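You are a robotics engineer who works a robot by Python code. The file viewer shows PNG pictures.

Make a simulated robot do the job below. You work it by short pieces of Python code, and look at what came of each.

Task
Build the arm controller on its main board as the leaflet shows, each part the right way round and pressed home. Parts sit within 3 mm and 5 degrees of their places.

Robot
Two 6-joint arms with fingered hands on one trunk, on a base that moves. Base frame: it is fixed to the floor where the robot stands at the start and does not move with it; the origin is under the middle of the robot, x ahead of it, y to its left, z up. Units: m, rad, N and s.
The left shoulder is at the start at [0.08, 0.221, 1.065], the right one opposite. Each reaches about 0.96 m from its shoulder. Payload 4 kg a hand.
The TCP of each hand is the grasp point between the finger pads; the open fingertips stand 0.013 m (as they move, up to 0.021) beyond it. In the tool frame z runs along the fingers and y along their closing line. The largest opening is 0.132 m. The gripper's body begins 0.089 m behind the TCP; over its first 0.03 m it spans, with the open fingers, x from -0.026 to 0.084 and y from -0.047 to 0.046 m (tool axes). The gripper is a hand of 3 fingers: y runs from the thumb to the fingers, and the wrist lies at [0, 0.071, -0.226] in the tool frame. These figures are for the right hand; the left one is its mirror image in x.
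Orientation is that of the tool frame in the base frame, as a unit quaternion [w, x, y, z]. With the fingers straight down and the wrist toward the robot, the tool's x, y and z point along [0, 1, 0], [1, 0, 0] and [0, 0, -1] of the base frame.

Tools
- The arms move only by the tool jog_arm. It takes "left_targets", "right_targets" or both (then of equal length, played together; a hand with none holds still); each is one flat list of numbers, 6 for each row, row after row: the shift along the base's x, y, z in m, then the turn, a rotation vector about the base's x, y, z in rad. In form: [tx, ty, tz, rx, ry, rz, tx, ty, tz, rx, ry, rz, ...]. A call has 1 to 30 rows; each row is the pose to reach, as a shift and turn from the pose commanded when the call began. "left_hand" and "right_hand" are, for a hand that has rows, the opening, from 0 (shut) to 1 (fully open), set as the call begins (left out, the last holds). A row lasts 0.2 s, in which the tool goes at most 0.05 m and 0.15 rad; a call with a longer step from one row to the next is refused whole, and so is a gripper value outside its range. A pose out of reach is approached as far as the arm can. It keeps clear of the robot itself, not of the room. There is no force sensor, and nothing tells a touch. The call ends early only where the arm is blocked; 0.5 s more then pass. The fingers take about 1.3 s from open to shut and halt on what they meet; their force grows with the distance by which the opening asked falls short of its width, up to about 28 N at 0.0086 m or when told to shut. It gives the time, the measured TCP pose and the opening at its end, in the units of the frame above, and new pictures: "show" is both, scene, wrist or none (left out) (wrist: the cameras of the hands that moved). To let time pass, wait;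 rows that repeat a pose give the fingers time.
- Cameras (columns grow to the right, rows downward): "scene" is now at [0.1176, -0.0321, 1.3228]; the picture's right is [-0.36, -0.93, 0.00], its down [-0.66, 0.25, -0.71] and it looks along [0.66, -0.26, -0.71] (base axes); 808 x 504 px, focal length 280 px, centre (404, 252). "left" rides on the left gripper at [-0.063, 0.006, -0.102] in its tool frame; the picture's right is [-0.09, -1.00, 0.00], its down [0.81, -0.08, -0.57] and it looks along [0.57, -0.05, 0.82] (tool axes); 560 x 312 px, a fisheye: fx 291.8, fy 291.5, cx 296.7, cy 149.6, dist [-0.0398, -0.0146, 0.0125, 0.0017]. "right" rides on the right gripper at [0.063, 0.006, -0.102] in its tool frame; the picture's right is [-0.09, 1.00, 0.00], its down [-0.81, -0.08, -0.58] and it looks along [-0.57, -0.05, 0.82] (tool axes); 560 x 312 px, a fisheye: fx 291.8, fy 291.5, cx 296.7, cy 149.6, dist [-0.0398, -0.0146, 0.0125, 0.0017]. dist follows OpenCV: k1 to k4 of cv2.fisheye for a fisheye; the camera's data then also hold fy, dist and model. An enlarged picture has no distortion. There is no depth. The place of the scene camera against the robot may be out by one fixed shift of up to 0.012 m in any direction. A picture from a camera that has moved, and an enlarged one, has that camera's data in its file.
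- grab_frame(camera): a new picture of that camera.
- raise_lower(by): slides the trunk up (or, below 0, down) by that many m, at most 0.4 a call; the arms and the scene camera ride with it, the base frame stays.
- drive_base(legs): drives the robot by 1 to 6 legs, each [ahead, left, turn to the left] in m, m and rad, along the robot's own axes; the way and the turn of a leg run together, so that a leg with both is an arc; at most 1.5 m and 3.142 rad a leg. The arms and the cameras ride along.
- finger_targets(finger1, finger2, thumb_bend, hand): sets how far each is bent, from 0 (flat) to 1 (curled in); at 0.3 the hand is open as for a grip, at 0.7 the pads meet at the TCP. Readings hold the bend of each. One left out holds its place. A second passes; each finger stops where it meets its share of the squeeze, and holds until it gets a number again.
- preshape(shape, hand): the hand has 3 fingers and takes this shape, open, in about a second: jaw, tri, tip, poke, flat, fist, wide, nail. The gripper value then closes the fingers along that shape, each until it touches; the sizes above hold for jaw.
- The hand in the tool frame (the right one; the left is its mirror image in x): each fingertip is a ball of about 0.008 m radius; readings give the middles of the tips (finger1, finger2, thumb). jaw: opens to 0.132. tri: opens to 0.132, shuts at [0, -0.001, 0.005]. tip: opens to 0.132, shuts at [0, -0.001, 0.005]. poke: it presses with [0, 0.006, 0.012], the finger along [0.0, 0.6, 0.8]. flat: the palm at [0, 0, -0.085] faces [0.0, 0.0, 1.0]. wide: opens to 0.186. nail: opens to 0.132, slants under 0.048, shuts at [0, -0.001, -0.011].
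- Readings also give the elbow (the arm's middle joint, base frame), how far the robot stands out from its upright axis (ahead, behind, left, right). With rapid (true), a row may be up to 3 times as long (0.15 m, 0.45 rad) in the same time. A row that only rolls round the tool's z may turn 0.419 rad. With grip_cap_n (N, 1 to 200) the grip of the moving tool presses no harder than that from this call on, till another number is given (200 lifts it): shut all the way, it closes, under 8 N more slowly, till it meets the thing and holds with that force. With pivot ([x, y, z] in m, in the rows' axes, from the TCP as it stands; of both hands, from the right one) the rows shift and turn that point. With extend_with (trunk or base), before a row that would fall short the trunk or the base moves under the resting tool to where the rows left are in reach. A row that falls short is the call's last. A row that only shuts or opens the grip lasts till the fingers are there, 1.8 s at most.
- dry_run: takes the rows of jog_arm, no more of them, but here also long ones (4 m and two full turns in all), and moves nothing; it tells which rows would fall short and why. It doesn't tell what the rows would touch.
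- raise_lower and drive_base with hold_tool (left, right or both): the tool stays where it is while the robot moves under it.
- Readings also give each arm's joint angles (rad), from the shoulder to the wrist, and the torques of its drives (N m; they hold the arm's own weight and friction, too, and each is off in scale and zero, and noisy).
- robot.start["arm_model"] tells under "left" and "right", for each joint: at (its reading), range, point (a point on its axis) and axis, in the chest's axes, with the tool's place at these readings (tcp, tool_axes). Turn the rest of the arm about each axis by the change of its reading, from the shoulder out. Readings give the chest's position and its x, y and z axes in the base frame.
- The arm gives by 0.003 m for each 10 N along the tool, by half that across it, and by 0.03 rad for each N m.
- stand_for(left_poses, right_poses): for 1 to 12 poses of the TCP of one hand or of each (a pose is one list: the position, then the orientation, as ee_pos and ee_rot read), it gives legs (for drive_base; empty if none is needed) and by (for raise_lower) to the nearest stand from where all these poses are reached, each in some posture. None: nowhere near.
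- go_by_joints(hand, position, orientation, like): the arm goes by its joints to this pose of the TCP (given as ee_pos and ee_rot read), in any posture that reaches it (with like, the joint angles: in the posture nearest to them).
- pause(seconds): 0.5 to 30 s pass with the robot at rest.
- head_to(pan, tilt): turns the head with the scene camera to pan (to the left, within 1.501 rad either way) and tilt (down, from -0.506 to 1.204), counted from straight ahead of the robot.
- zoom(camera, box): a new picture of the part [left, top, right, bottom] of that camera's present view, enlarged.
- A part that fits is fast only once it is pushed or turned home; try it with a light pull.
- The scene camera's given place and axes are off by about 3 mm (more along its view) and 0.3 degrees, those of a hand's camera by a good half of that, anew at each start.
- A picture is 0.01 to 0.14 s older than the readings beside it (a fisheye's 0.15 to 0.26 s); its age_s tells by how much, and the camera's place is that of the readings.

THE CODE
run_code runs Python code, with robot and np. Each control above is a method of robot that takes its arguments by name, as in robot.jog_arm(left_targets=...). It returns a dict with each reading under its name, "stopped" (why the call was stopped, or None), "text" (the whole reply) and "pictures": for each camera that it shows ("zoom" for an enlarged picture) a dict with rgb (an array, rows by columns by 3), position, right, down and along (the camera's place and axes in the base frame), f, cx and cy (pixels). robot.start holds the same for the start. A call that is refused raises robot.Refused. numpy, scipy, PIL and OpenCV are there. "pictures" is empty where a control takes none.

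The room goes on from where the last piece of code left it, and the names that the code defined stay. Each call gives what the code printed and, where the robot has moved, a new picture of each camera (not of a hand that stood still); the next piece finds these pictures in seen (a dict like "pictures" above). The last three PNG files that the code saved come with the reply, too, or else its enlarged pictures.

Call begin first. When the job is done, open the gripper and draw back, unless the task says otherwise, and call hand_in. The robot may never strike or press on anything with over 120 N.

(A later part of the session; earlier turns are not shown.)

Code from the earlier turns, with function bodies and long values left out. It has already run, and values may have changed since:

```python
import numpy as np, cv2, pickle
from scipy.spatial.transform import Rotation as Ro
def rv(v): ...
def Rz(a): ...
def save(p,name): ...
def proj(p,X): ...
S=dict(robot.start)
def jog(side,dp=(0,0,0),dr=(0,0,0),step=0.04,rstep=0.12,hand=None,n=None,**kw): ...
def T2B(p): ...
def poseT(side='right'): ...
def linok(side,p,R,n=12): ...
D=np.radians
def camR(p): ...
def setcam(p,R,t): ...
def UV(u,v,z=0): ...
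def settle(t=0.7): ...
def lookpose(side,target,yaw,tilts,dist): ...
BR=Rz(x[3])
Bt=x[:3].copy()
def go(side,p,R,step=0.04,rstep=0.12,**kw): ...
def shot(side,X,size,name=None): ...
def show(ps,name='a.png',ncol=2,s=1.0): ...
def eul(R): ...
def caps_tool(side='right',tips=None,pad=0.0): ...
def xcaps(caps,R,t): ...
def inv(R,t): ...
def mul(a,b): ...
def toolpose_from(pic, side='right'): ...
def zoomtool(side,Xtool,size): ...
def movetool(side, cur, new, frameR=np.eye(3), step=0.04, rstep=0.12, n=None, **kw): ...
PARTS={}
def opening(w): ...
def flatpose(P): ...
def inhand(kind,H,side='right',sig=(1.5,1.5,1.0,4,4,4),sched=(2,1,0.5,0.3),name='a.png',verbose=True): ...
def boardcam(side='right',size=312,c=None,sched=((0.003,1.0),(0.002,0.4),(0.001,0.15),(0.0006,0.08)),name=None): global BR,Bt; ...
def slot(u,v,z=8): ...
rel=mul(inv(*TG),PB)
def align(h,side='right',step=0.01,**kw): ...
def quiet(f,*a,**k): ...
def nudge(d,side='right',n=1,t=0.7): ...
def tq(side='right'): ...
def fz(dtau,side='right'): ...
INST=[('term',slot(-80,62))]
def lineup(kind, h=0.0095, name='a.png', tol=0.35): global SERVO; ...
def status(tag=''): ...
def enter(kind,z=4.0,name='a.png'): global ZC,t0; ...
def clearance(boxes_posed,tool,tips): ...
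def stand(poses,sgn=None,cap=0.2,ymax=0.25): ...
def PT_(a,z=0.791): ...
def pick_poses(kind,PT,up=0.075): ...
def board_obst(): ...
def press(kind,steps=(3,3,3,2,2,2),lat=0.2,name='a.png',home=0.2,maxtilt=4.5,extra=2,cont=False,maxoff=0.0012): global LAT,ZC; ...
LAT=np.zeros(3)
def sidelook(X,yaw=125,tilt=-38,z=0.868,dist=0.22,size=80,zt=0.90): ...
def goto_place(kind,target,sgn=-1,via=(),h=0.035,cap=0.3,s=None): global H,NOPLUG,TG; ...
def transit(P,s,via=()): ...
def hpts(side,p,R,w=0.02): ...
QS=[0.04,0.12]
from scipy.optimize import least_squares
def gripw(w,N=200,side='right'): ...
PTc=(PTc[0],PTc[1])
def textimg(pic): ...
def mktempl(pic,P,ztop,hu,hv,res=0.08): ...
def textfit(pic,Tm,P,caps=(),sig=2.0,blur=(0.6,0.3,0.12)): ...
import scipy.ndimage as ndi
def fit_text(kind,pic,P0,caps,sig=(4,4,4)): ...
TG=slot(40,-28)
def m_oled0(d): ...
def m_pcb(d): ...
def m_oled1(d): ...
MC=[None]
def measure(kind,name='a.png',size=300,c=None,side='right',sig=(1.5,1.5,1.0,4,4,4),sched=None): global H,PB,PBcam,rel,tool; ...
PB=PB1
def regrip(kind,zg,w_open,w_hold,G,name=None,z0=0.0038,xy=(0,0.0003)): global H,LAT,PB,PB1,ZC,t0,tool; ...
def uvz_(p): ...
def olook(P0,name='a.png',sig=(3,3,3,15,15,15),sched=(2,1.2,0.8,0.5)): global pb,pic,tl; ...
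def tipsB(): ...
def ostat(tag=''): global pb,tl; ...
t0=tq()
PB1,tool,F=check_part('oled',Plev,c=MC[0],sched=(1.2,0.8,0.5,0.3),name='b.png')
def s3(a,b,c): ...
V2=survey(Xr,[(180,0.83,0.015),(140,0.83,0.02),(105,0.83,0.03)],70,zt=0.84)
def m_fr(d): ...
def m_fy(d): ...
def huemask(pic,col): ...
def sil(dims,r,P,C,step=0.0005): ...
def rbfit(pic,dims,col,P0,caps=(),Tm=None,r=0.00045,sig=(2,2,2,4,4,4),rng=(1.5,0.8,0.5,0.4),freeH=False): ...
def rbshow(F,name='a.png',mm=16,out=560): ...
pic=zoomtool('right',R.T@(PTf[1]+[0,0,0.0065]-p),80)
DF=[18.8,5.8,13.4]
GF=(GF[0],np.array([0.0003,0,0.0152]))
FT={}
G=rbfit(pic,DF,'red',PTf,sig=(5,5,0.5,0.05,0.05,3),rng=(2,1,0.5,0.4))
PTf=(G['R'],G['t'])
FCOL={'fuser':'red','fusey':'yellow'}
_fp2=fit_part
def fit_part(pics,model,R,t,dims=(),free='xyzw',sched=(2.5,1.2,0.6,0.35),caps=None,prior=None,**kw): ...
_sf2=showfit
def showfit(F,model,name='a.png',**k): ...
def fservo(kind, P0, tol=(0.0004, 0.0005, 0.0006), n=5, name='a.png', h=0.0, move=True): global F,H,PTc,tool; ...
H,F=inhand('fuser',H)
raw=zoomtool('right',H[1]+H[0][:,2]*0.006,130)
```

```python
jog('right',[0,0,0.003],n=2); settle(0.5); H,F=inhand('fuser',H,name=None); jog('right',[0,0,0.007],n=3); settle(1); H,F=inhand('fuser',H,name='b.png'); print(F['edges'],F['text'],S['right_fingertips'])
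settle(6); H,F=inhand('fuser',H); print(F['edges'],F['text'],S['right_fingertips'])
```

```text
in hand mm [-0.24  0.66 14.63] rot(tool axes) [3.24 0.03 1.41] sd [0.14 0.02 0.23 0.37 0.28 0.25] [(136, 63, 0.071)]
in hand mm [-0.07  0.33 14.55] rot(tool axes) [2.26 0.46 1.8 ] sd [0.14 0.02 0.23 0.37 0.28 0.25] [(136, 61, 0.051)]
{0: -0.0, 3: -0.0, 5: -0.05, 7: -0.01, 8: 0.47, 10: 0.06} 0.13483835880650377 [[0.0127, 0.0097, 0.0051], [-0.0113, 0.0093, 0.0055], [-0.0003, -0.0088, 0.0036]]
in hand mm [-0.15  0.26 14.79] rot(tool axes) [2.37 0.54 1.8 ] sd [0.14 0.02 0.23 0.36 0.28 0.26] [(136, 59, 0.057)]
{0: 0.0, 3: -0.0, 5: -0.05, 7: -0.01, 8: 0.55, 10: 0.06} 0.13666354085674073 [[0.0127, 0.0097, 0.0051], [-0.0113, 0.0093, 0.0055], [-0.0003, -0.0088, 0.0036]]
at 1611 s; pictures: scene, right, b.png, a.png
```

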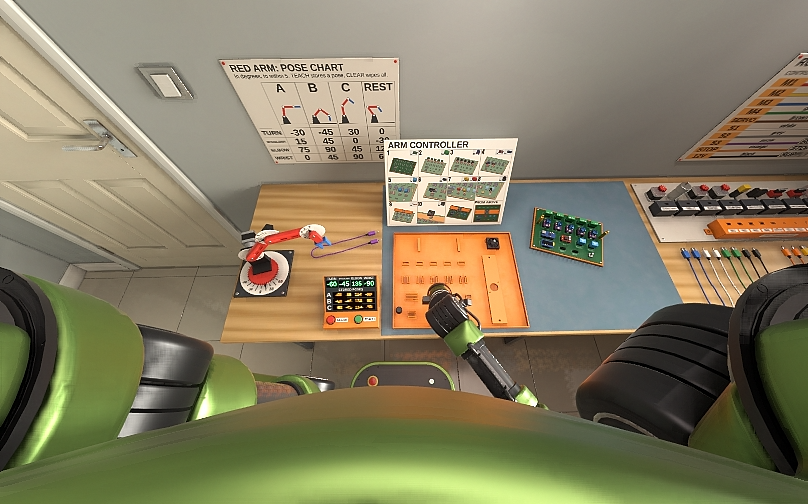

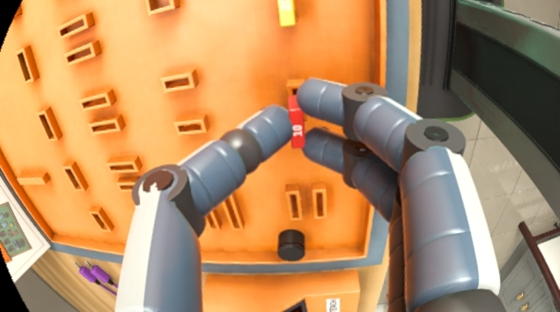

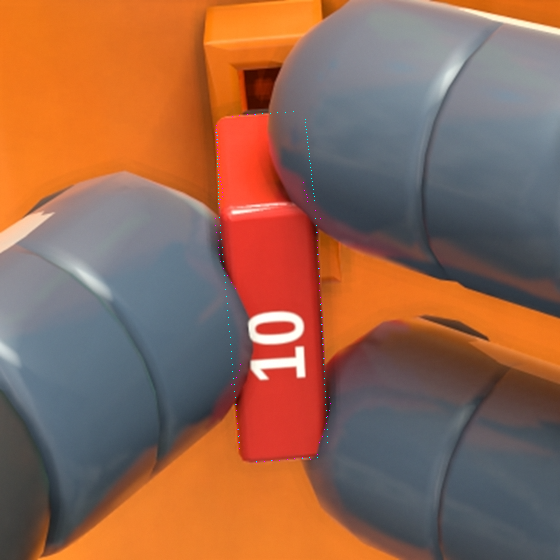

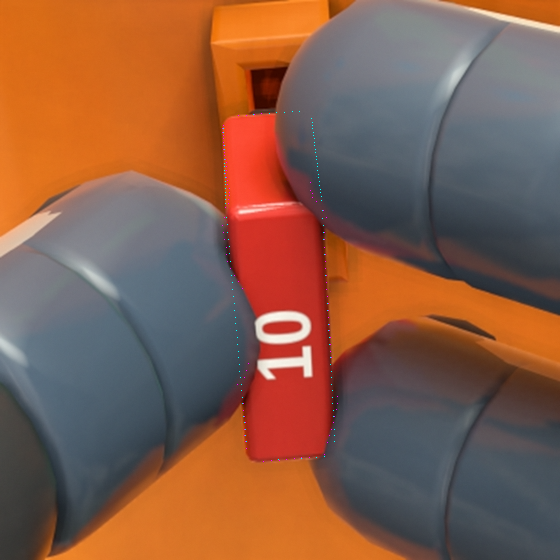

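```python
jog('right',[0,0,0.03],n=4); QS[:]=[0.02,0.07]; MC[0]=UV(-20,-40,0)
goto_place('fuser',slot(-16,-66),sgn=-1,cap=0.2); measure('fuser','both'); print(FM['edges'],FM['text'])
```

```text
stand [ 0.2  -0.12  1.43] 0.21
path arm 0 0.000
clearance [(np.float64(16.3), 'buck-10', 6), (np.float64(9.1), 'buck-10', 6), (np.float64(5.4), 'buck-10', 6)]
board: n 489 inl 476 res 0.016 shift mm [-0.5  0.4  0.2] rot [-0.05  0.04 -0.14]
in hand [-0.69 -0.62 15.24] [-0.   0.2 13.2] sd [0.22 0.03 0.37 0.26 0.38 0.45] [(136, 14, 0.135)] >> seat [-1.28  1.25 35.86] ypr [-5.46 -0.71 -0.95]
{0: 0.03, 3: 0.05, 5: -0.05, 6: -0.02, 8: 0.63} 0.027142138571178982
at 1622 s; pictures: scene, right, left, b.png, a.png
```

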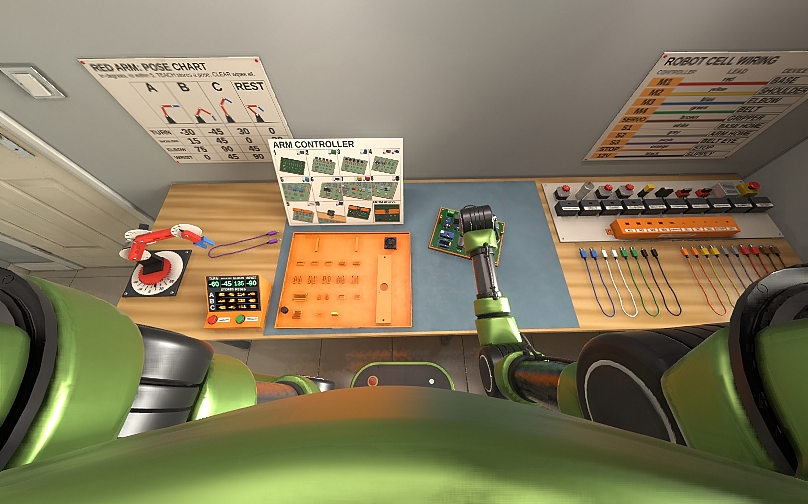

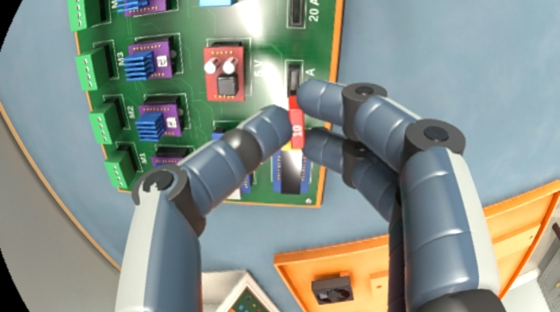

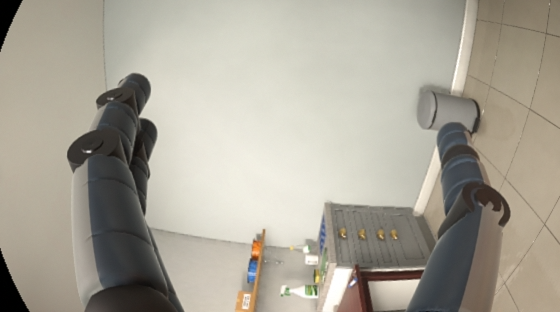

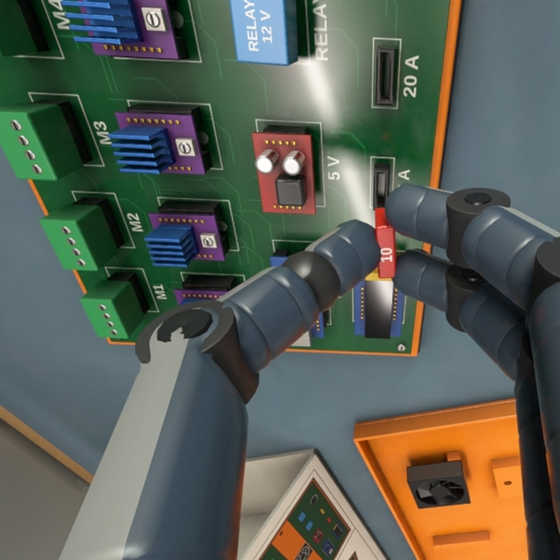

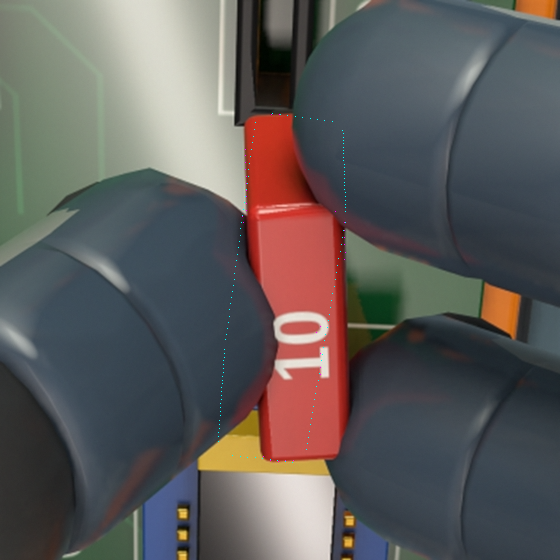

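```python
_textfit=textfit
def textfit_small(pic,Tm,P,caps=()):
    I=textimg(pic); c=np.array([0,0,Tm['z']*1e-3]); top=P[0]@c+P[1]; R0=P[0]; ppm=pic['f']/np.linalg.norm(top-pic['position'])*1e-3; x=np.zeros(3); first=True
    for b in (0.25,0.12):
        Tb=cv2.GaussianBlur(Tm['im'],(0,0),b/Tm['res'])[::3,::3].ravel(); Q=Tm['Q'][::3,::3].reshape(-1,3)-c; Ib=cv2.GaussianBlur(I,(0,0),b*ppm).astype(np.float64)
        ok=(np.abs(Q[:,1])<0.0032)&(Q[:,0]<0.0012); Q=Q[ok]; T_=Tb[ok]; T_=(T_-T_.mean())/T_.std()
        def f(x):
            uv=proj(pic,(Q@Rz(np.radians(x[0])).T+[x[1]*1e-3,x[2]*1e-3,0])@R0.T+top); y=ndi.map_coordinates(Ib,[uv[:,1],uv[:,0]],order=1,mode='nearest'); y=y-y.mean(); y/=y.std()+1e-6
            return np.r_[(y-T_)*0.5,x[0]/2]
        if first:
            g=np.arange(-2,2.01,0.25); x=np.array(min([(0,a,b_) for a in g for b_ in g],key=lambda x:(f(x)**2).sum())); first=False
        r=least_squares(f,x,jac=lambda x:np.stack([(f(x+d)-f(x-d))/0.04 for d in np.eye(3)*0.02],1)); x=r.x
    R=R0@Rz(np.radians(x[0])); return (R,top+R0@[x[1]*1e-3,x[2]*1e-3,0]-R@c),r.fun[:-1].std()/0.5
def textfit(pic,Tm,P,caps=(),**k): return textfit_small(pic,Tm,P,caps) if Tm['res']<0.06 else _textfit(pic,Tm,P,caps,**k)
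H=(rv(np.radians([2.37,0.54,1.8]))@GF[0].T,np.array([-0.15,0.26,14.79])*1e-3)
measure('fuser','a.png'); print(FM['edges'],FM['text']); measure('fuser',None); print(FM['edges'],FM['text'])
```

```text
board: n 489 inl 476 res 0.015 shift mm [-0.5  0.4  0.2] rot [-0.05  0.04 -0.14]
in hand [-0.13  0.29 14.28] [2.1 0.4 3.1] sd [0.15 0.02 0.24 0.34 0.29 0.23] [(136, 76, 0.035)] >> seat [-2.12  0.58 36.81] ypr [ 4.71 -2.63 -1.23]
{0: 0.0, 3: 0.01, 5: -0.05, 7: -0.02, 10: 0.01} 0.08829200621843653
board: n 485 inl 472 res 0.016 shift mm [-0.5  0.4  0.2] rot [-0.05  0.04 -0.14]
in hand [-0.11  0.29 14.25] [2.1 0.4 3.1] sd [0.15 0.02 0.24 0.33 0.29 0.23] [(136, 76, 0.036)] >> seat [-2.11  0.57 36.85] ypr [ 4.68 -2.65 -1.22]
{0: 0.02, 3: 0.01, 5: -0.06, 7: -0.01, 10: 0.01} 0.08432700849427653
at 1622 s; pictures: a.png
```

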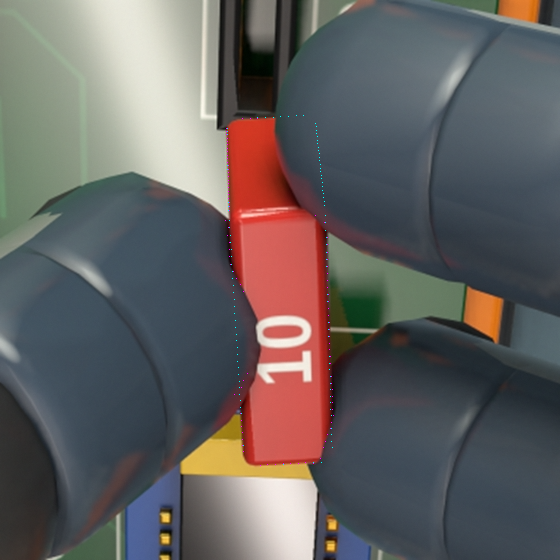

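```python
lineup('fuser',h=0.009,name=None); enter('fuser',z=3.5,name='a.png'); print(FM['edges'],FM['text'],S['right_fingertips'])
```

```text
board: n 488 inl 475 res 0.016 shift mm [-0.5  0.4  0.2] rot [-0.05  0.04 -0.14]
in hand [-0.1   0.27 14.23] [2.2 0.4 3.2] sd [0.15 0.02 0.24 0.34 0.29 0.23] [(136, 73, 0.036)] >> seat [-2.1   0.56 36.86] ypr [ 4.63 -2.72 -1.22]
  at [-0.14 -0.1  11.02] ypr [-0.29 -0.44  0.67]
  at [0.48 0.5  9.46] ypr [-0.26 -0.31  0.64]
aim centre [0.16 0.17 9.15]
enter seat [0.16 0.23 6.73] ypr [-1.3  0.3  2. ] tool [-64.9  15.9  27.6] H [-0.3  0.6 12.9] F [-3.  -1.7  5.2]
{0: -0.0, 3: -0.0, 5: -0.06, 7: 0.0, 10: 0.02} 0.1449781272301175 [[0.0127, 0.0097, 0.0051], [-0.0113, 0.0093, 0.0055], [-0.0003, -0.0088, 0.0036]]
at 1627 s; pictures: scene, right, a.png
```

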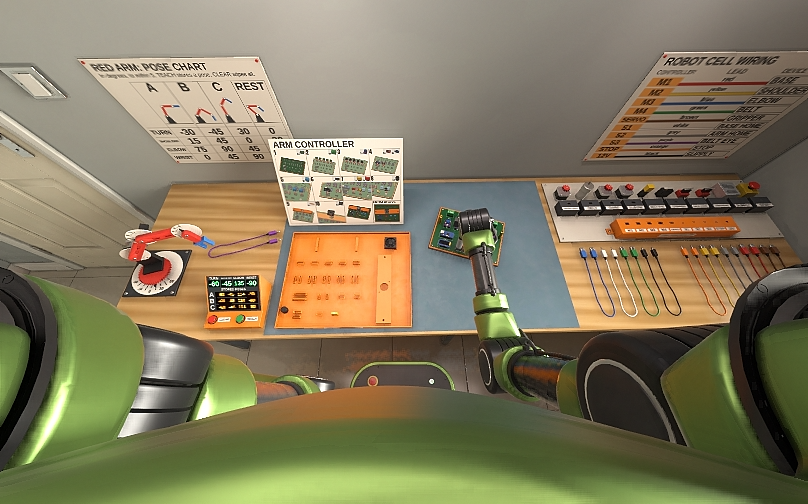

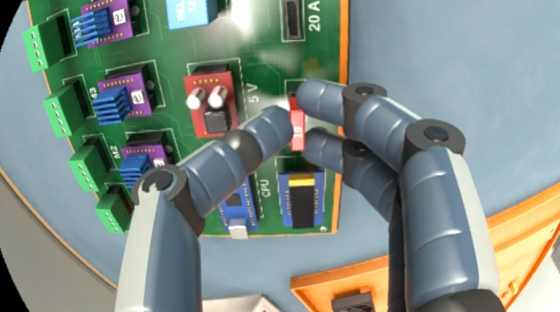

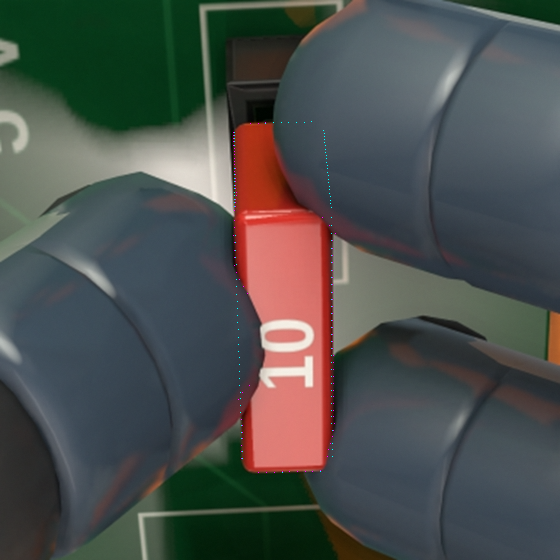

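```python
nudge((0,0,6),n=2); DF[:]=[19.0,5.87,13.55]; FT['fuser']['Q']=FT['fuser']['Q']*[1.011,1.011,1]+[0,0,0.00015]; FT['fuser']['z']=13.55
lineup('fuser',h=0.008,name=None); enter('fuser',z=3.5,name='a.png'); print(FM['edges'],FM['text'],S['right_fingertips'])
```

```text
board: n 441 inl 433 res 0.011 shift mm [ 1.   0.5 -1.3] rot [ 0.09 -0.05 -0.07]
in hand [-1.18  0.41 14.69] [ 0.1 -2.3  6.2] sd [0.15 0.02 0.25 0.33 0.29 0.24] [(140, 75, 0.067)] >> seat [-0.22  1.66  8.39] ypr [-3.09  1.86  2.64]
  at [ 0.31 -0.08  9.53] ypr [ 0.09 -0.06 -0.13]
  at [ 0.03 -1.16  7.87] ypr [ 1.78 -0.46 -2.29]
aim centre [ 0.01 -0.39  7.96]
enter seat [-0.1  -0.56  5.98] ypr [ 1.3 -1.7 -3.5] tool [-65.6  15.8  27.7] H [-0.2  0.5 13.7] F [ 1.1 -1.4  0.2]
{3: -0.0, 5: -0.05, 6: 0.01, 11: -0.0} 0.12893801037819463 [[0.0121, 0.0082, 0.0055], [-0.0117, 0.0096, 0.0055], [-0.0003, -0.0088, 0.0036]]
at 1635 s; pictures: scene, right, a.png
```

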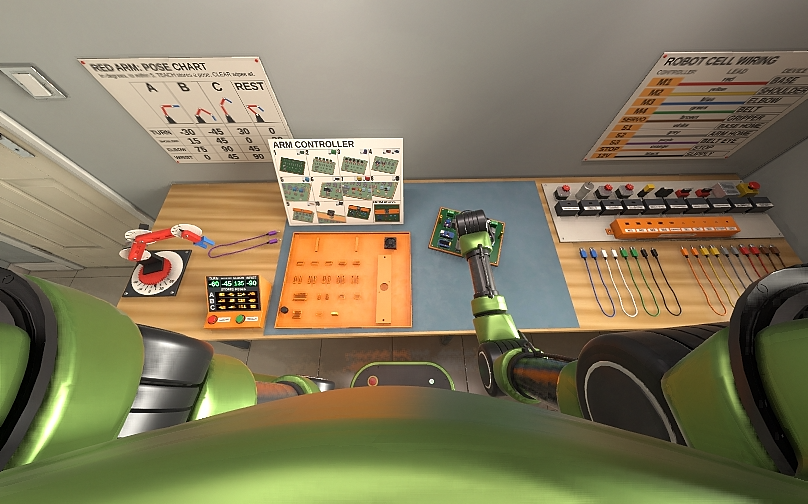

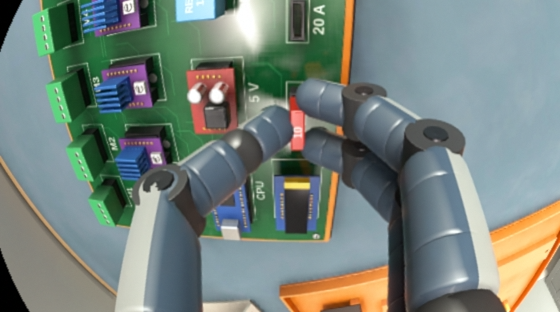

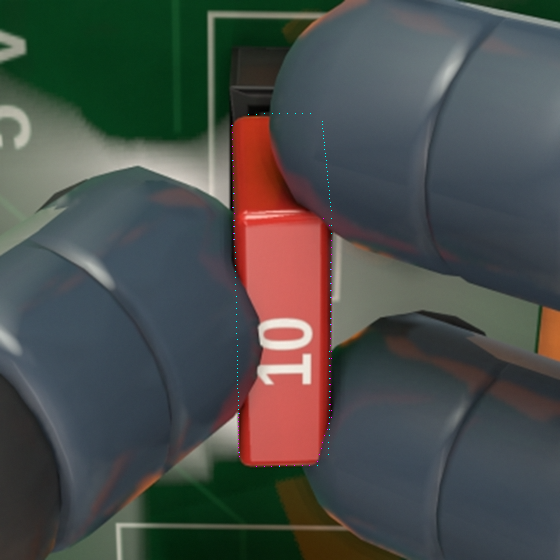

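```python
_sil=sil
def sil(dims,r,P,C,step=0.00025): return _sil(dims,r,P,C,step)
_rbfit=rbfit
def rbfit(pic,dims,col,P0,caps=(),Tm=None,**k): return _rbfit(pic,dims,col,P0,[(a,b,r-0.0009) for a,b,r in caps],Tm,**k)
for k in range(3): measure('fuser','a.png'); print(FM['edges'],FM['text'])
```

```text
board: n 473 inl 464 res 0.012 shift mm [-0.4  0.2  0.2] rot [-0.04 -0.08 -0.07]
in hand [-0.63  0.42 14.29] [1.9 0.9 5. ] sd [0.15 0.02 0.24 0.17 0.28 0.18] [(276, 145, 0.054)] >> seat [-0.07 -0.15  5.43] ypr [ 1.19 -1.84 -3.07]
{0: 0.02, 3: 0.01, 5: -0.06, 6: -0.0, 11: 0.01} 0.12153261408330057
board: n 481 inl 472 res 0.012 shift mm [-0.4  0.2  0.2] rot [-0.04 -0.08 -0.07]
in hand [-0.76  0.41 14.46] [1.9 0.8 5.1] sd [0.15 0.02 0.24 0.17 0.28 0.18] [(276, 142, 0.052)] >> seat [-0.07 -0.03  5.25] ypr [ 1.15 -1.91 -2.98]
{0: 0.01, 3: 0.0, 5: -0.06, 6: 0.0, 11: 0.01} 0.11554912709985574
board: n 486 inl 476 res 0.012 shift mm [-0.4  0.2  0.2] rot [-0.04 -0.08 -0.07]
in hand [-0.76  0.37 14.53] [1.9 0.8 5.1] sd [0.15 0.02 0.24 0.17 0.28 0.18] [(276, 142, 0.051)] >> seat [-0.04 -0.03  5.17] ypr [ 1.17 -1.92 -3.02]
{0: 0.0, 3: 0.0, 5: -0.06, 6: -0.0, 11: 0.01} 0.11552274704991454
at 1635 s; pictures: a.png
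```

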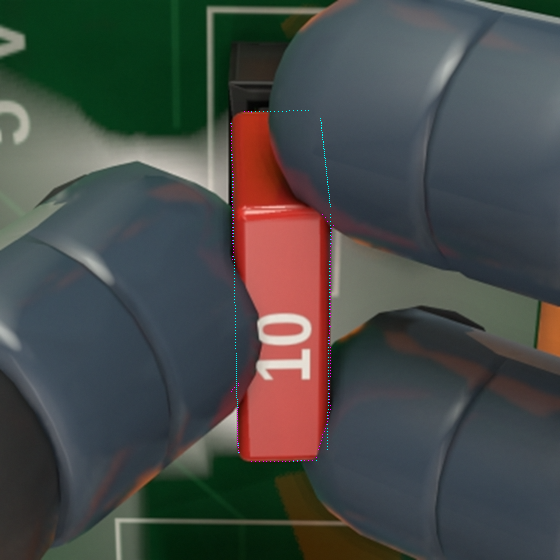

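```python
nudge((0,0,4),n=2); quiet(measure,'fuser',None); status('up'); align(0.008); quiet(measure,'fuser',None); status('aligned')
e=(rel[1]+rel[0]@[0,0,-0.0055])*1e3+[0,0,5.5]; SERVO=e; enter('fuser',z=3.5,name='a.png'); print(FM['edges'],FM['text'],S['right_fingertips'])
```

```text
up seat [-0.06  0.32  6.92] ypr [ 1.2 -1.9 -2.3] tool [-65.8  16.   29.4] H [-0.9  0.2 14.4] F [-0.1  0.  -1.4]
aligned seat [-0.09 -0.38  8.34] ypr [ 0.   0.4 -0.3] tool [-65.3  14.7  31. ] H [-1.   0.1 14.7] F [-0.4 -0.2 -1.1]
enter seat [0.12 0.46 5.15] ypr [-2.4  1.6 -0. ] tool [-64.4  15.2  27.3] H [-1.3  0.8 14.2] F [0.2 0.5 1.1]
{0: 0.0, 3: 0.01, 5: -0.05, 6: -0.01, 11: 0.0} 0.1184366680653105 [[0.0121, 0.0091, 0.0053], [-0.0117, 0.0096, 0.0055], [-0.0005, -0.0081, 0.0039]]
at 1640 s; pictures: scene, a.png
```

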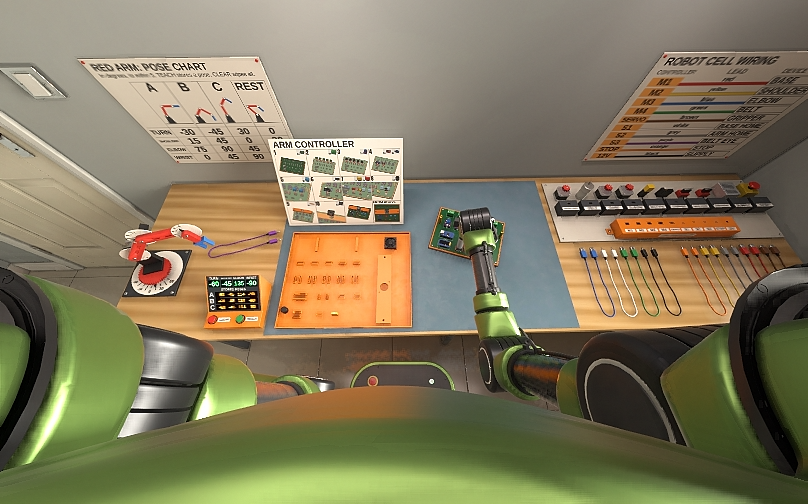

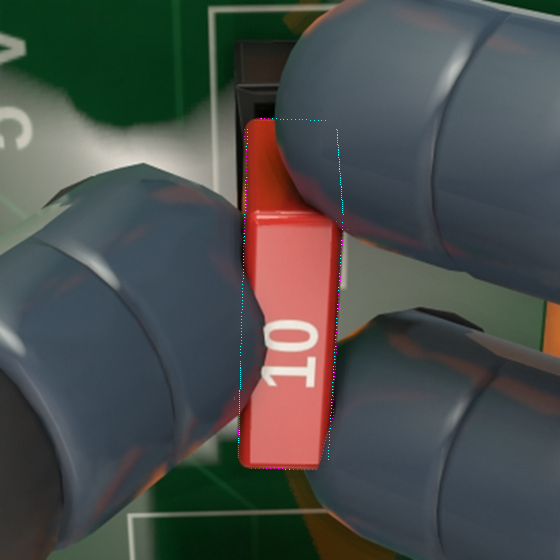

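```python
nudge((0,-0.5,0)); ok=press('fuser',steps=(1.5,1.5,1.5),lat=0.1,home=0.3,name='a.png'); print(ok,FM['edges'],S['right_fingertips'],clearance(board_obst(),tool,S['right_fingertips']))
```

```text
cmd 2.0 seat [-0.21  0.3   4.74] ypr [-2.8  1.5  1.5] tool [-64.7  14.7  26.7] H [-1.7  0.8 14. ] F [2.  1.3 1.5]
cmd 0.5 seat [-0.1   0.44  4.36] ypr [-2.7  1.6  0.4] tool [-64.6  15.1  26.3] H [-1.5  0.8 14. ] F [1.6 1.5 4. ]
cmd -1.0 seat [0.02 0.28 3.5 ] ypr [-2.2  1.4  0.2] tool [-64.6  14.9  25.2] H [-1.5  0.7 13.7] F [ 0.8 -0.3  3. ]
False {0: 0.02, 3: 0.0, 5: -0.05, 6: -0.01, 11: -0.02} [[0.0121, 0.0091, 0.0053], [-0.012, 0.0077, 0.0048], [-0.0005, -0.0081, 0.0039]] (np.float64(5.1), 'buck-10', 6)
at 1645 s; pictures: scene, a.png
```

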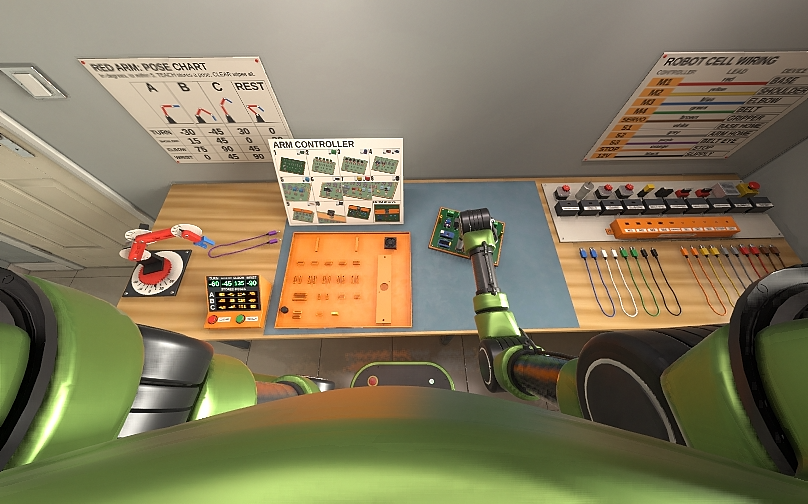

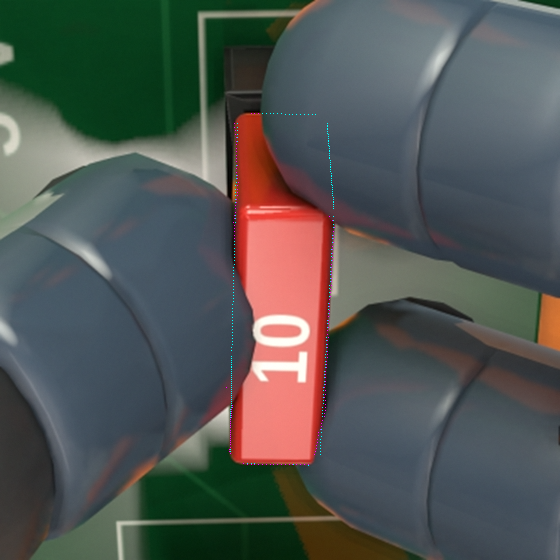

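```python
jog('right',(0,0,0),[0,0,D(2.5)],n=2); settle(); quiet(measure,'fuser',None); status('turned')
ok=press('fuser',steps=(1.5,1.5,1.5,1.5,1.5),lat=0.1,home=0.3,name='a.png',cont=True,extra=2.5); print(ok,FM['edges'],S['right_fingertips'],clearance(board_obst(),tool,S['right_fingertips']))
```

```text
turned seat [0.11 0.4  2.87] ypr [-0.9  2.   0.8] tool [-64.4  14.7  24.7] H [-1.9  0.7 13.8] F [0.3 0.3 4.1]
cmd -2.5 seat [-0.14  0.27  1.54] ypr [-0.7  1.6  0.1] tool [-64.8  14.9  23.1] H [-1.6  0.7 13.6] F [ 1.2 -1.6  4.2]
cmd -4.0 seat [-0.26  0.35  0.39] ypr [-0.7  1.5 -0.3] tool [-64.9  15.1  21.9] H [-1.4  0.7 13.5] F [-0.  -1.4  4.8]
cmd -5.5 seat [0.01 0.51 0.16] ypr [-1.   1.7 -0.2] tool [-64.6  15.2  21.5] H [-1.5  0.8 13.4] F [-0.8 -1.3  6.9]
cmd -8.0 seat [-0.26  0.39  0.17] ypr [-0.9  1.4 -0.5] tool [-64.8  14.7  19.6] H [-1.9  0.8 11.5] F [ 1.3 -3.4  6.2]
True {3: -0.01, 5: -0.04, 6: -0.03, 8: 0.06, 11: 0.03} [[0.0119, 0.0078, 0.0041], [-0.0117, 0.0081, 0.0037], [-0.0002, -0.008, 0.0045]] (np.float64(0.1), 'buck-10', 7)
at 1652 s; pictures: scene, right, a.png
```

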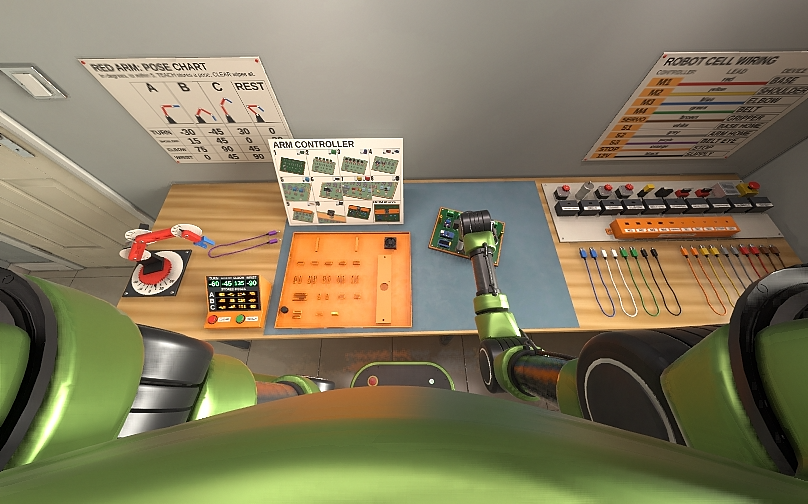

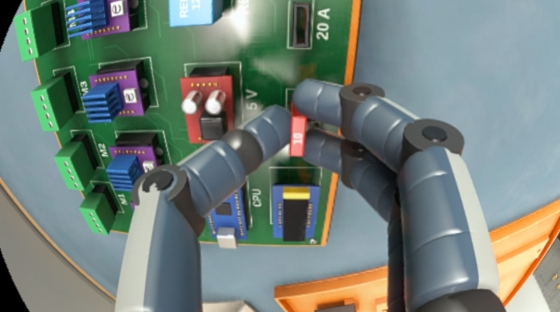

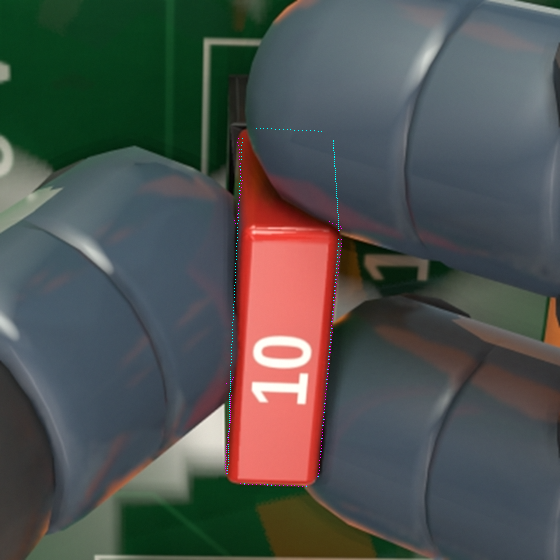

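```python
PBf=PB
def fcheck(kind,P0,name='a.png',sig=(0.3,0.2,2,2,2,2)):
    global tool
    pb,_=quiet(boardcam,'right',300,MC[0]); tool=toolpose_from(pb,'right'); raw=zoomtool('right',tool[0].T@(P0[1]+[0,0,0.007]-tool[1]),84); pic=setcam(raw,camR(pb),pb['position'])
    F=rbfit(pic,DF,FCOL[kind],P0,xcaps(caps_tool(pad=0.0005),*tool),FT.get(kind),sig=sig); r=mul(inv(*TG),(F['R'],F['t']))
    print('seat',(r[1]*1e3).round(2),eul(r[0]).round(1),'top',((r[1]+r[0]@[0,0,DF[2]*1e-3])*1e3).round(2),F['edges'],'tool',(tool[1]*1e3).round(1),'F',fz(tq()-t0))
    if name: rbshow(F,name)
    return F
nudge(-LAT+[0,0,5.0],n=3); fcheck('fuser',PBf,name=None)
for k in range(2): nudge((0,0,1.8)); fcheck('fuser',PBf)
print(S['right_fingertips'])
```

```text
seat [-0.32  0.29  0.36] [-1.9  2.4 -0.3] top [ 0.25  0.35 13.89] {3: -0.0, 5: -0.04, 6: -0.01, 8: -0.06, 11: 0.01} tool [-64.8  14.4  20.2] F [-0.8 -1.8  3.2]
seat [-0.3   0.31  0.3 ] [-1.9  2.4 -0.4] top [ 0.27  0.39 13.83] {3: 0.0, 5: -0.06, 6: -0.01, 8: 0.04, 11: 0.0} tool [-65.1  14.3  21.1] F [-1.2 -1.3  0.5]
seat [-0.62  0.34  0.34] [-2.4  2.5 -0.5] top [-0.04  0.43 13.88] {3: -0.0, 5: -0.03, 6: -0.0, 8: 0.31, 11: 0.02} tool [-65.   14.2  21.5] F [ 2.9 -2.1 -3.6]
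[[0.0118, 0.0072, 0.0041], [-0.0118, 0.0078, 0.0054], [-0.0001, -0.0092, 0.0039]]
at 1656 s; pictures: scene, a.png
```

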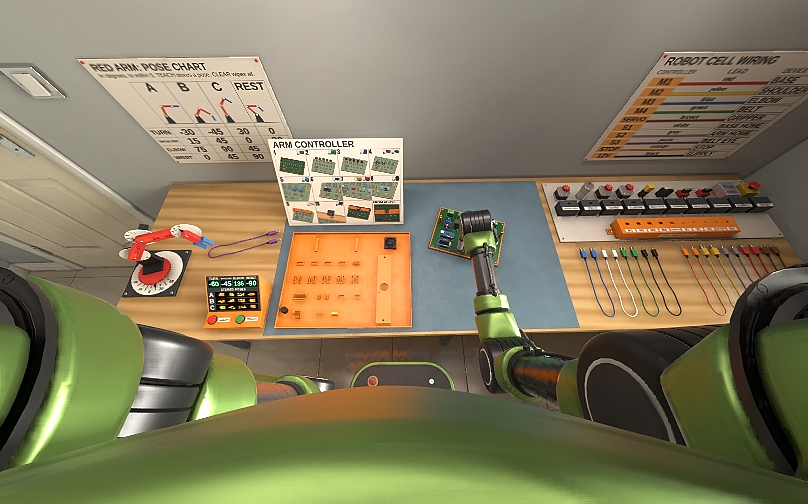

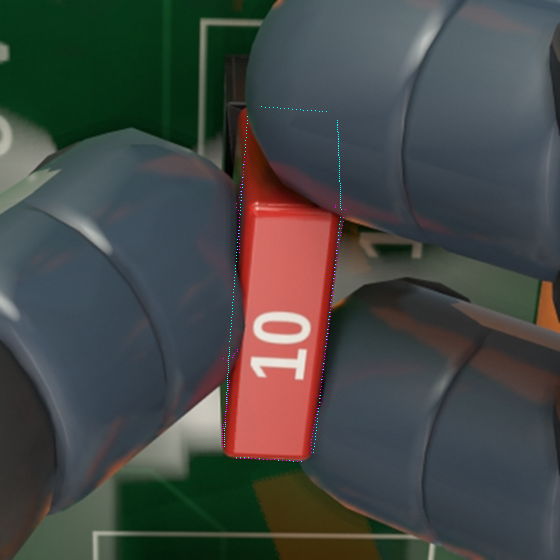

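```python
nudge((0,0,-1.5)); gripw(0.007,N=10); nudge((-0.8,0,8),n=3); gripw(0.016); nudge((0,0,10),n=2); F=fcheck('fuser',PBf,sig=(1,1,2,4,4,4)); PBf=(F['R'],F['t'])
```

```text
asked 7.0 reads 6.1 [[11.3, 9.2, 4.2], [-12.9, 11.6, 5.4], [0.0, -11.1, 4.2]]
asked 16.0 reads 15.4 [[11.6, 16.1, 4.3], [-11.2, 15.6, 5.0], [-0.1, -16.5, 3.8]]
seat [-0.29  0.34  0.25] [-2.1  2.1 -0.6] top [ 0.2   0.46 13.79] {0: -0.0, 3: -0.0, 5: -0.04, 6: 0.04, 8: 0.19, 11: -0.02} tool [-65.9  14.6  39.6] F [ 0.5  0.2 -0.1]
at 1663 s; pictures: scene, right, a.png
```

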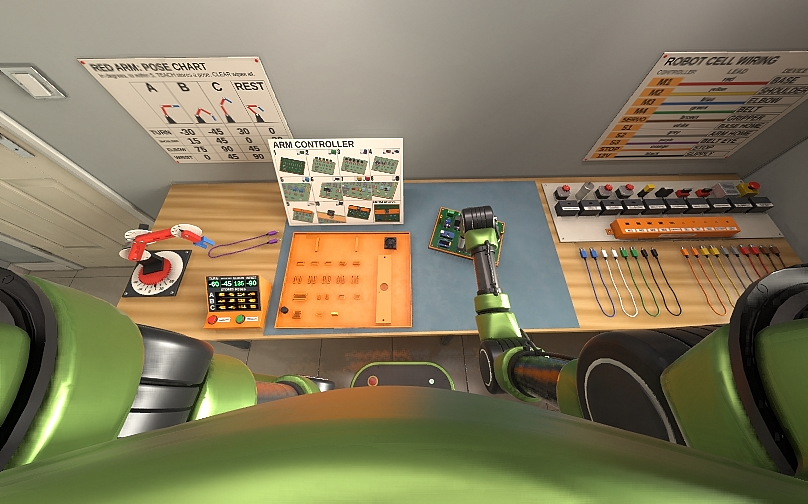

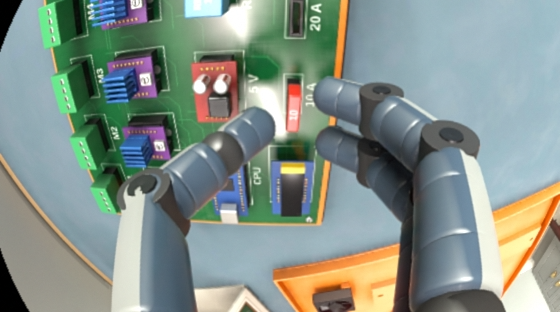

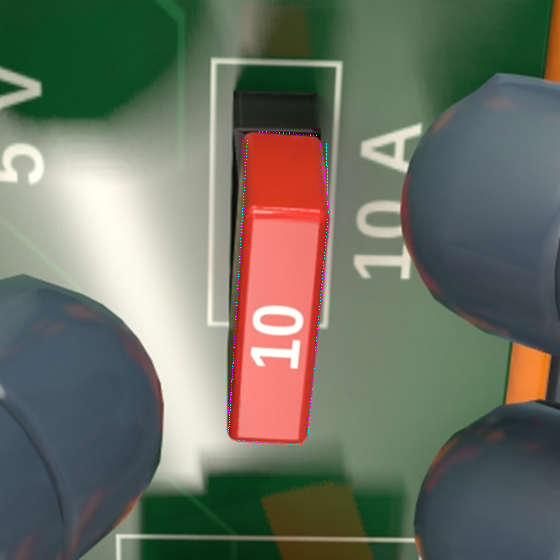

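```python
jog('right',hand=0.6); nudge((0,0,40),n=2)
for yaw,tilt in ((125,-38),(100,-38),(85,-38)):
    p,R=lookpose('right',BR@UV(-16,-66,10)+Bt,yaw,(0,tilt),0.2); p[2]=0.868; print(yaw,p,linok('right',p,R),hpts('right',p,R,0.04)[:,2].min())
```

```text
125 [ 0.6832 -0.3648  0.868 ] 0.16976825820387553 0.8443596773917983
100 [ 0.672  -0.3326  0.868 ] 0.2251188018618926 0.8443596773917983
85 [ 0.6723 -0.3121  0.868 ] 0.2589390195966992 0.8443596773917983
at 1666 s; pictures: scene, right
```

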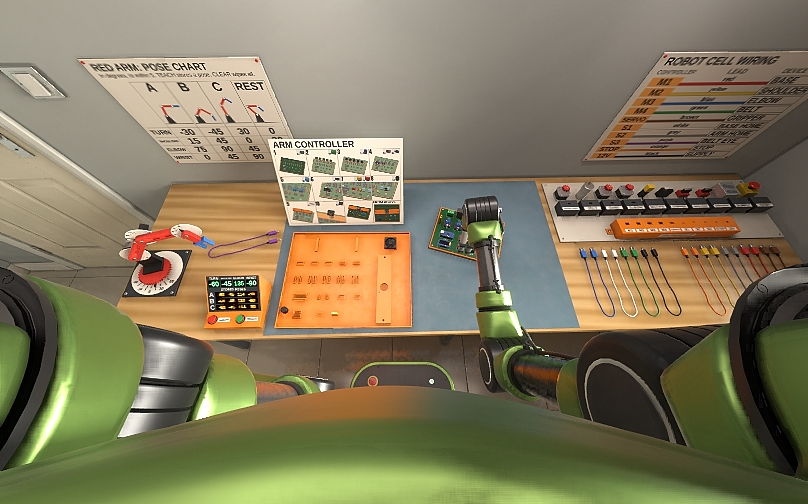

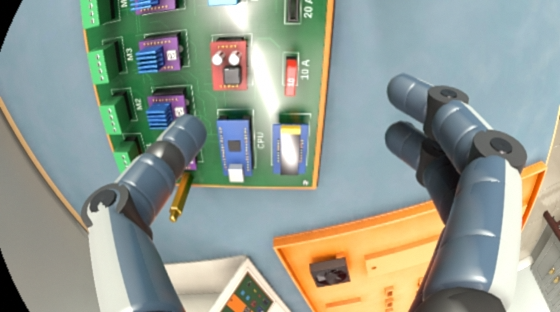

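```python
X=UV(-16,-66,10); a=sidelook(X,yaw=85,tilt=-42,z=0.835,dist=0.18,size=60,zt=0.88); b=shot('right',BR@UV(-30,-55,12)+Bt,230)
show([a['rgb'][::-1,::-1],b['rgb'][::-1,::-1]],'a.png',2,1.25); print(a['position']); SV=a
```

```text
[ 0.5799 -0.2978  0.8685]
at 1671 s; pictures: scene, right, a.png
```

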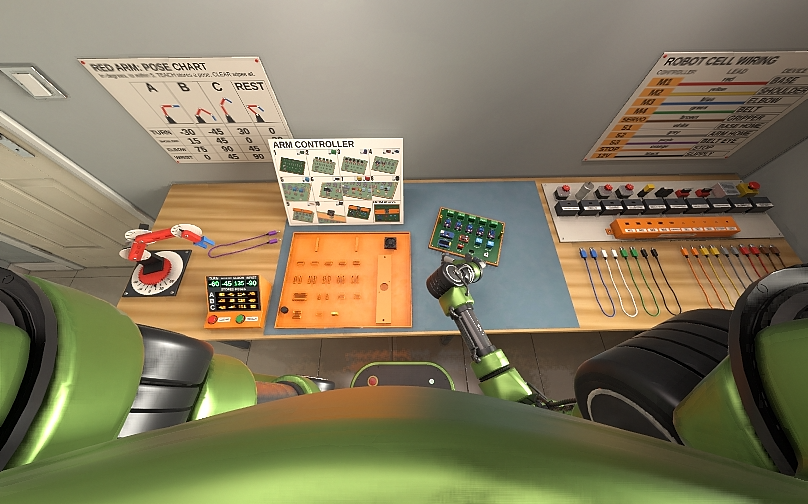

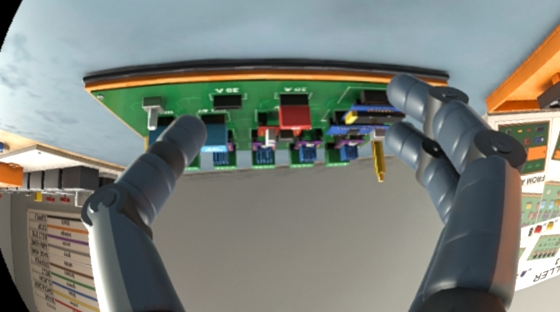

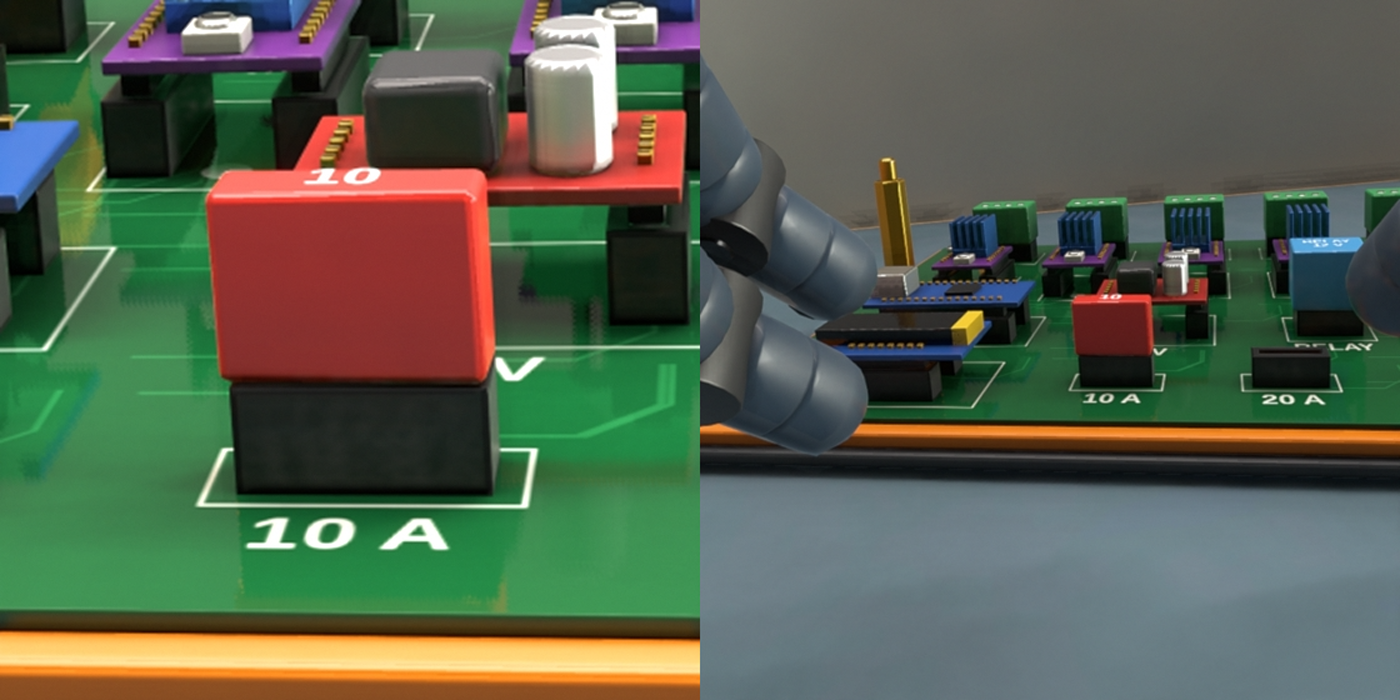

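```python
INST.append(('fuser',slot(-16,-66,8))); QS[:]=[0.04,0.12]
p,R=poseT(); go('right',[p[0],p[1],0.91],R,step=0.025)
PTy=PT_((0.2,0.5188,0.0875),0.7912); GF=(GF[0],np.array([0.0003,0,0.0158]))
for k in('fuser','fusey'): PARTS[k]['G']=GF
jog('right',hand=opening(0.020),grip_cap_n=200); ps=pick_poses('fusey',PTy,up=0.09); s=stand(ps,-1,cap=0.22); print(s); transit(ps[-1],s[1:]); go('right',ps[0][1]+[0,0,0.025],ps[0][0],step=0.02); settle()
p,R=poseT(); pic=zoomtool('right',R.T@(PTy[1]+[0,0,0.0065]-p),84)
G=rbfit(pic,DF,'yellow',PTy,sig=(5,5,1,0.05,0.05,3),rng=(3,2,1,0.5,0.4)); print(G['t'],eul(G['R']),G['stat'],G['edges']); rbshow(G)
```

```text
[ 0.4716  0.2    -0.12    1.43  ]
path arm 0 0.000
[0.519  0.0892 0.79  ] [-0.3006 -0.0303 -0.0025] [(276, 142, 0.109)] {0: -0.01, 3: -0.0, 4: 0.36, 7: 0.12, 9: 0.04, 10: 0.01}
at 1680 s; pictures: scene, right, a.png
```

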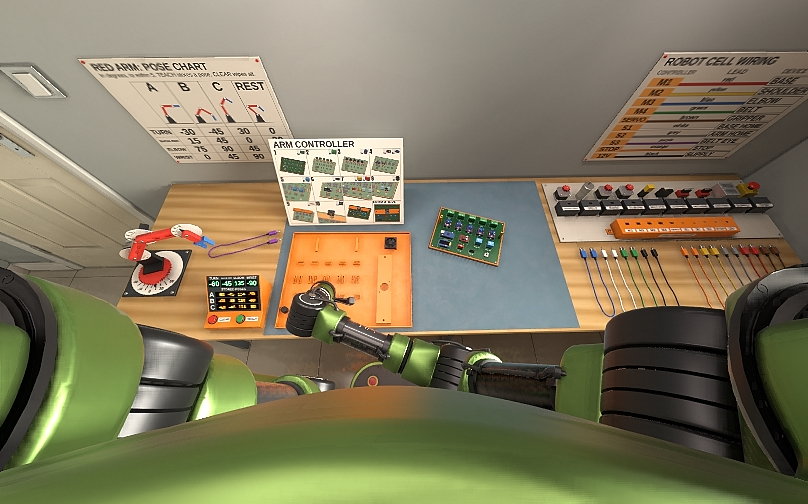

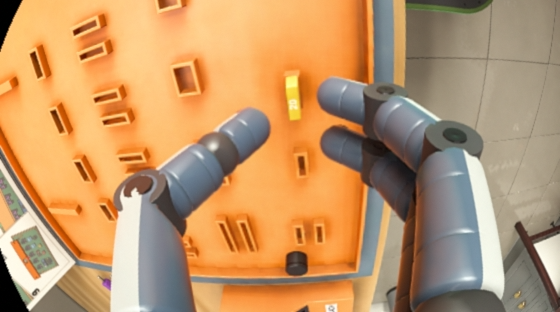

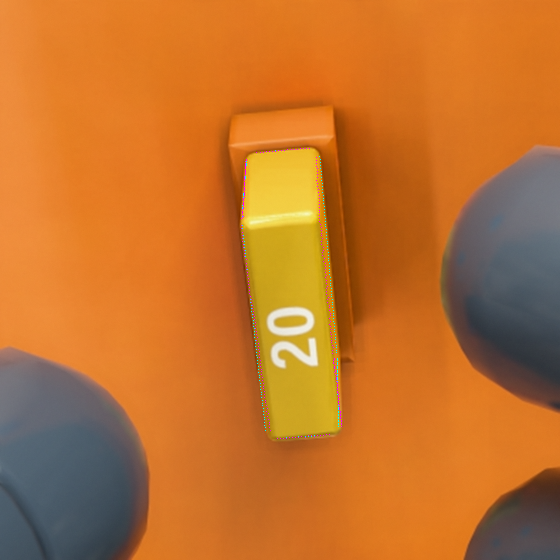

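```python
PTy=(G['R'],G['t']+G['R']@[-0.0001,0,0]); FT['fusey']=mktempl(pic,PTy,13.55,5.0,2.2,res=0.05)
fservo('fusey',PTy,h=0.013,tol=(0.001,0.001,0.002),n=2,name=None); fservo('fusey',PTc,name='c.png',tol=(0.00035,0.0005,0.0006),n=6)
gripw(0.009,N=10); gripw(0.0015,N=10); H,F=inhand('fusey',H,name=None)
jog('right',[0,0,0.003],n=2); settle(0.5); H,F=inhand('fusey',H,name=None); jog('right',[0,0,0.008],n=3); settle(1); H,F=inhand('fusey',H); print(F['edges'],F['text'],S['right_fingertips'])
```

```text
part [0.5192 0.0892 0.7898] [-0.1 -1.1 -0.1] err [-1.59 -1.77 13.55] [-0.1 -0.3 -0.3] [(276, 173, 0.088)] 0.0251780004859312
  part [0.5189 0.0887 0.791 ] [-0.4 -1.6 -0.2] err [ 0.18 -0.07 -0.19] [-0.2 -0.4 -0.5] [(276, 195, 0.062)] 0.07239162703678544
  part [0.519  0.0886 0.7912] [-0.3 -1.8 -0.2] err [ 0.3  -0.18 12.67] [-0.2 -0.4 -0.5] [(276, 204, 0.053)] 0.05105207502458543
  part [0.5196 0.0876 0.7898] [-0.2 -1.7 -0.3] err [ 0.33  0.48 -0.33] [-0.1 -0.3 -0.3] [(276, 199, 0.052)] 0.0911602673576573
asked 9.0 reads 8.3 [[12.6, 11.9, 4.9], [-11.9, 12.2, 4.5], [0.4, -14.8, 3.9]]
asked 1.5 reads 2.6 [[12.3, 8.6, 5.1], [-11.8, 9.0, 5.2], [0.2, -8.8, 3.0]]
in hand mm [ 0.75 -0.2  14.17] rot(tool axes) [ 2.82  0.28 -0.5 ] sd [0.13 0.02 0.21 0.18 0.26 0.18] [(276, 132, 0.092)]
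in hand mm [ 0.81  0.1  14.15] rot(tool axes) [ 1.79  0.54 -2.24] sd [0.13 0.02 0.2  0.16 0.26 0.18] [(276, 116, 0.086)]
in hand mm [ 0.83  0.12 14.22] rot(tool axes) [ 1.64  0.79 -3.01] sd [0.13 0.02 0.21 0.35 0.26 0.22] [(276, 129, 0.085)]
{0: -0.01, 3: -0.02, 5: 0.02, 7: 0.04, 8: 0.19, 10: 0.08} 0.043839997038648285 [[0.0123, 0.0086, 0.0051], [-0.0118, 0.009, 0.0052], [0.0002, -0.0088, 0.003]]
at 1690 s; pictures: scene, right, c.png, a.png
```

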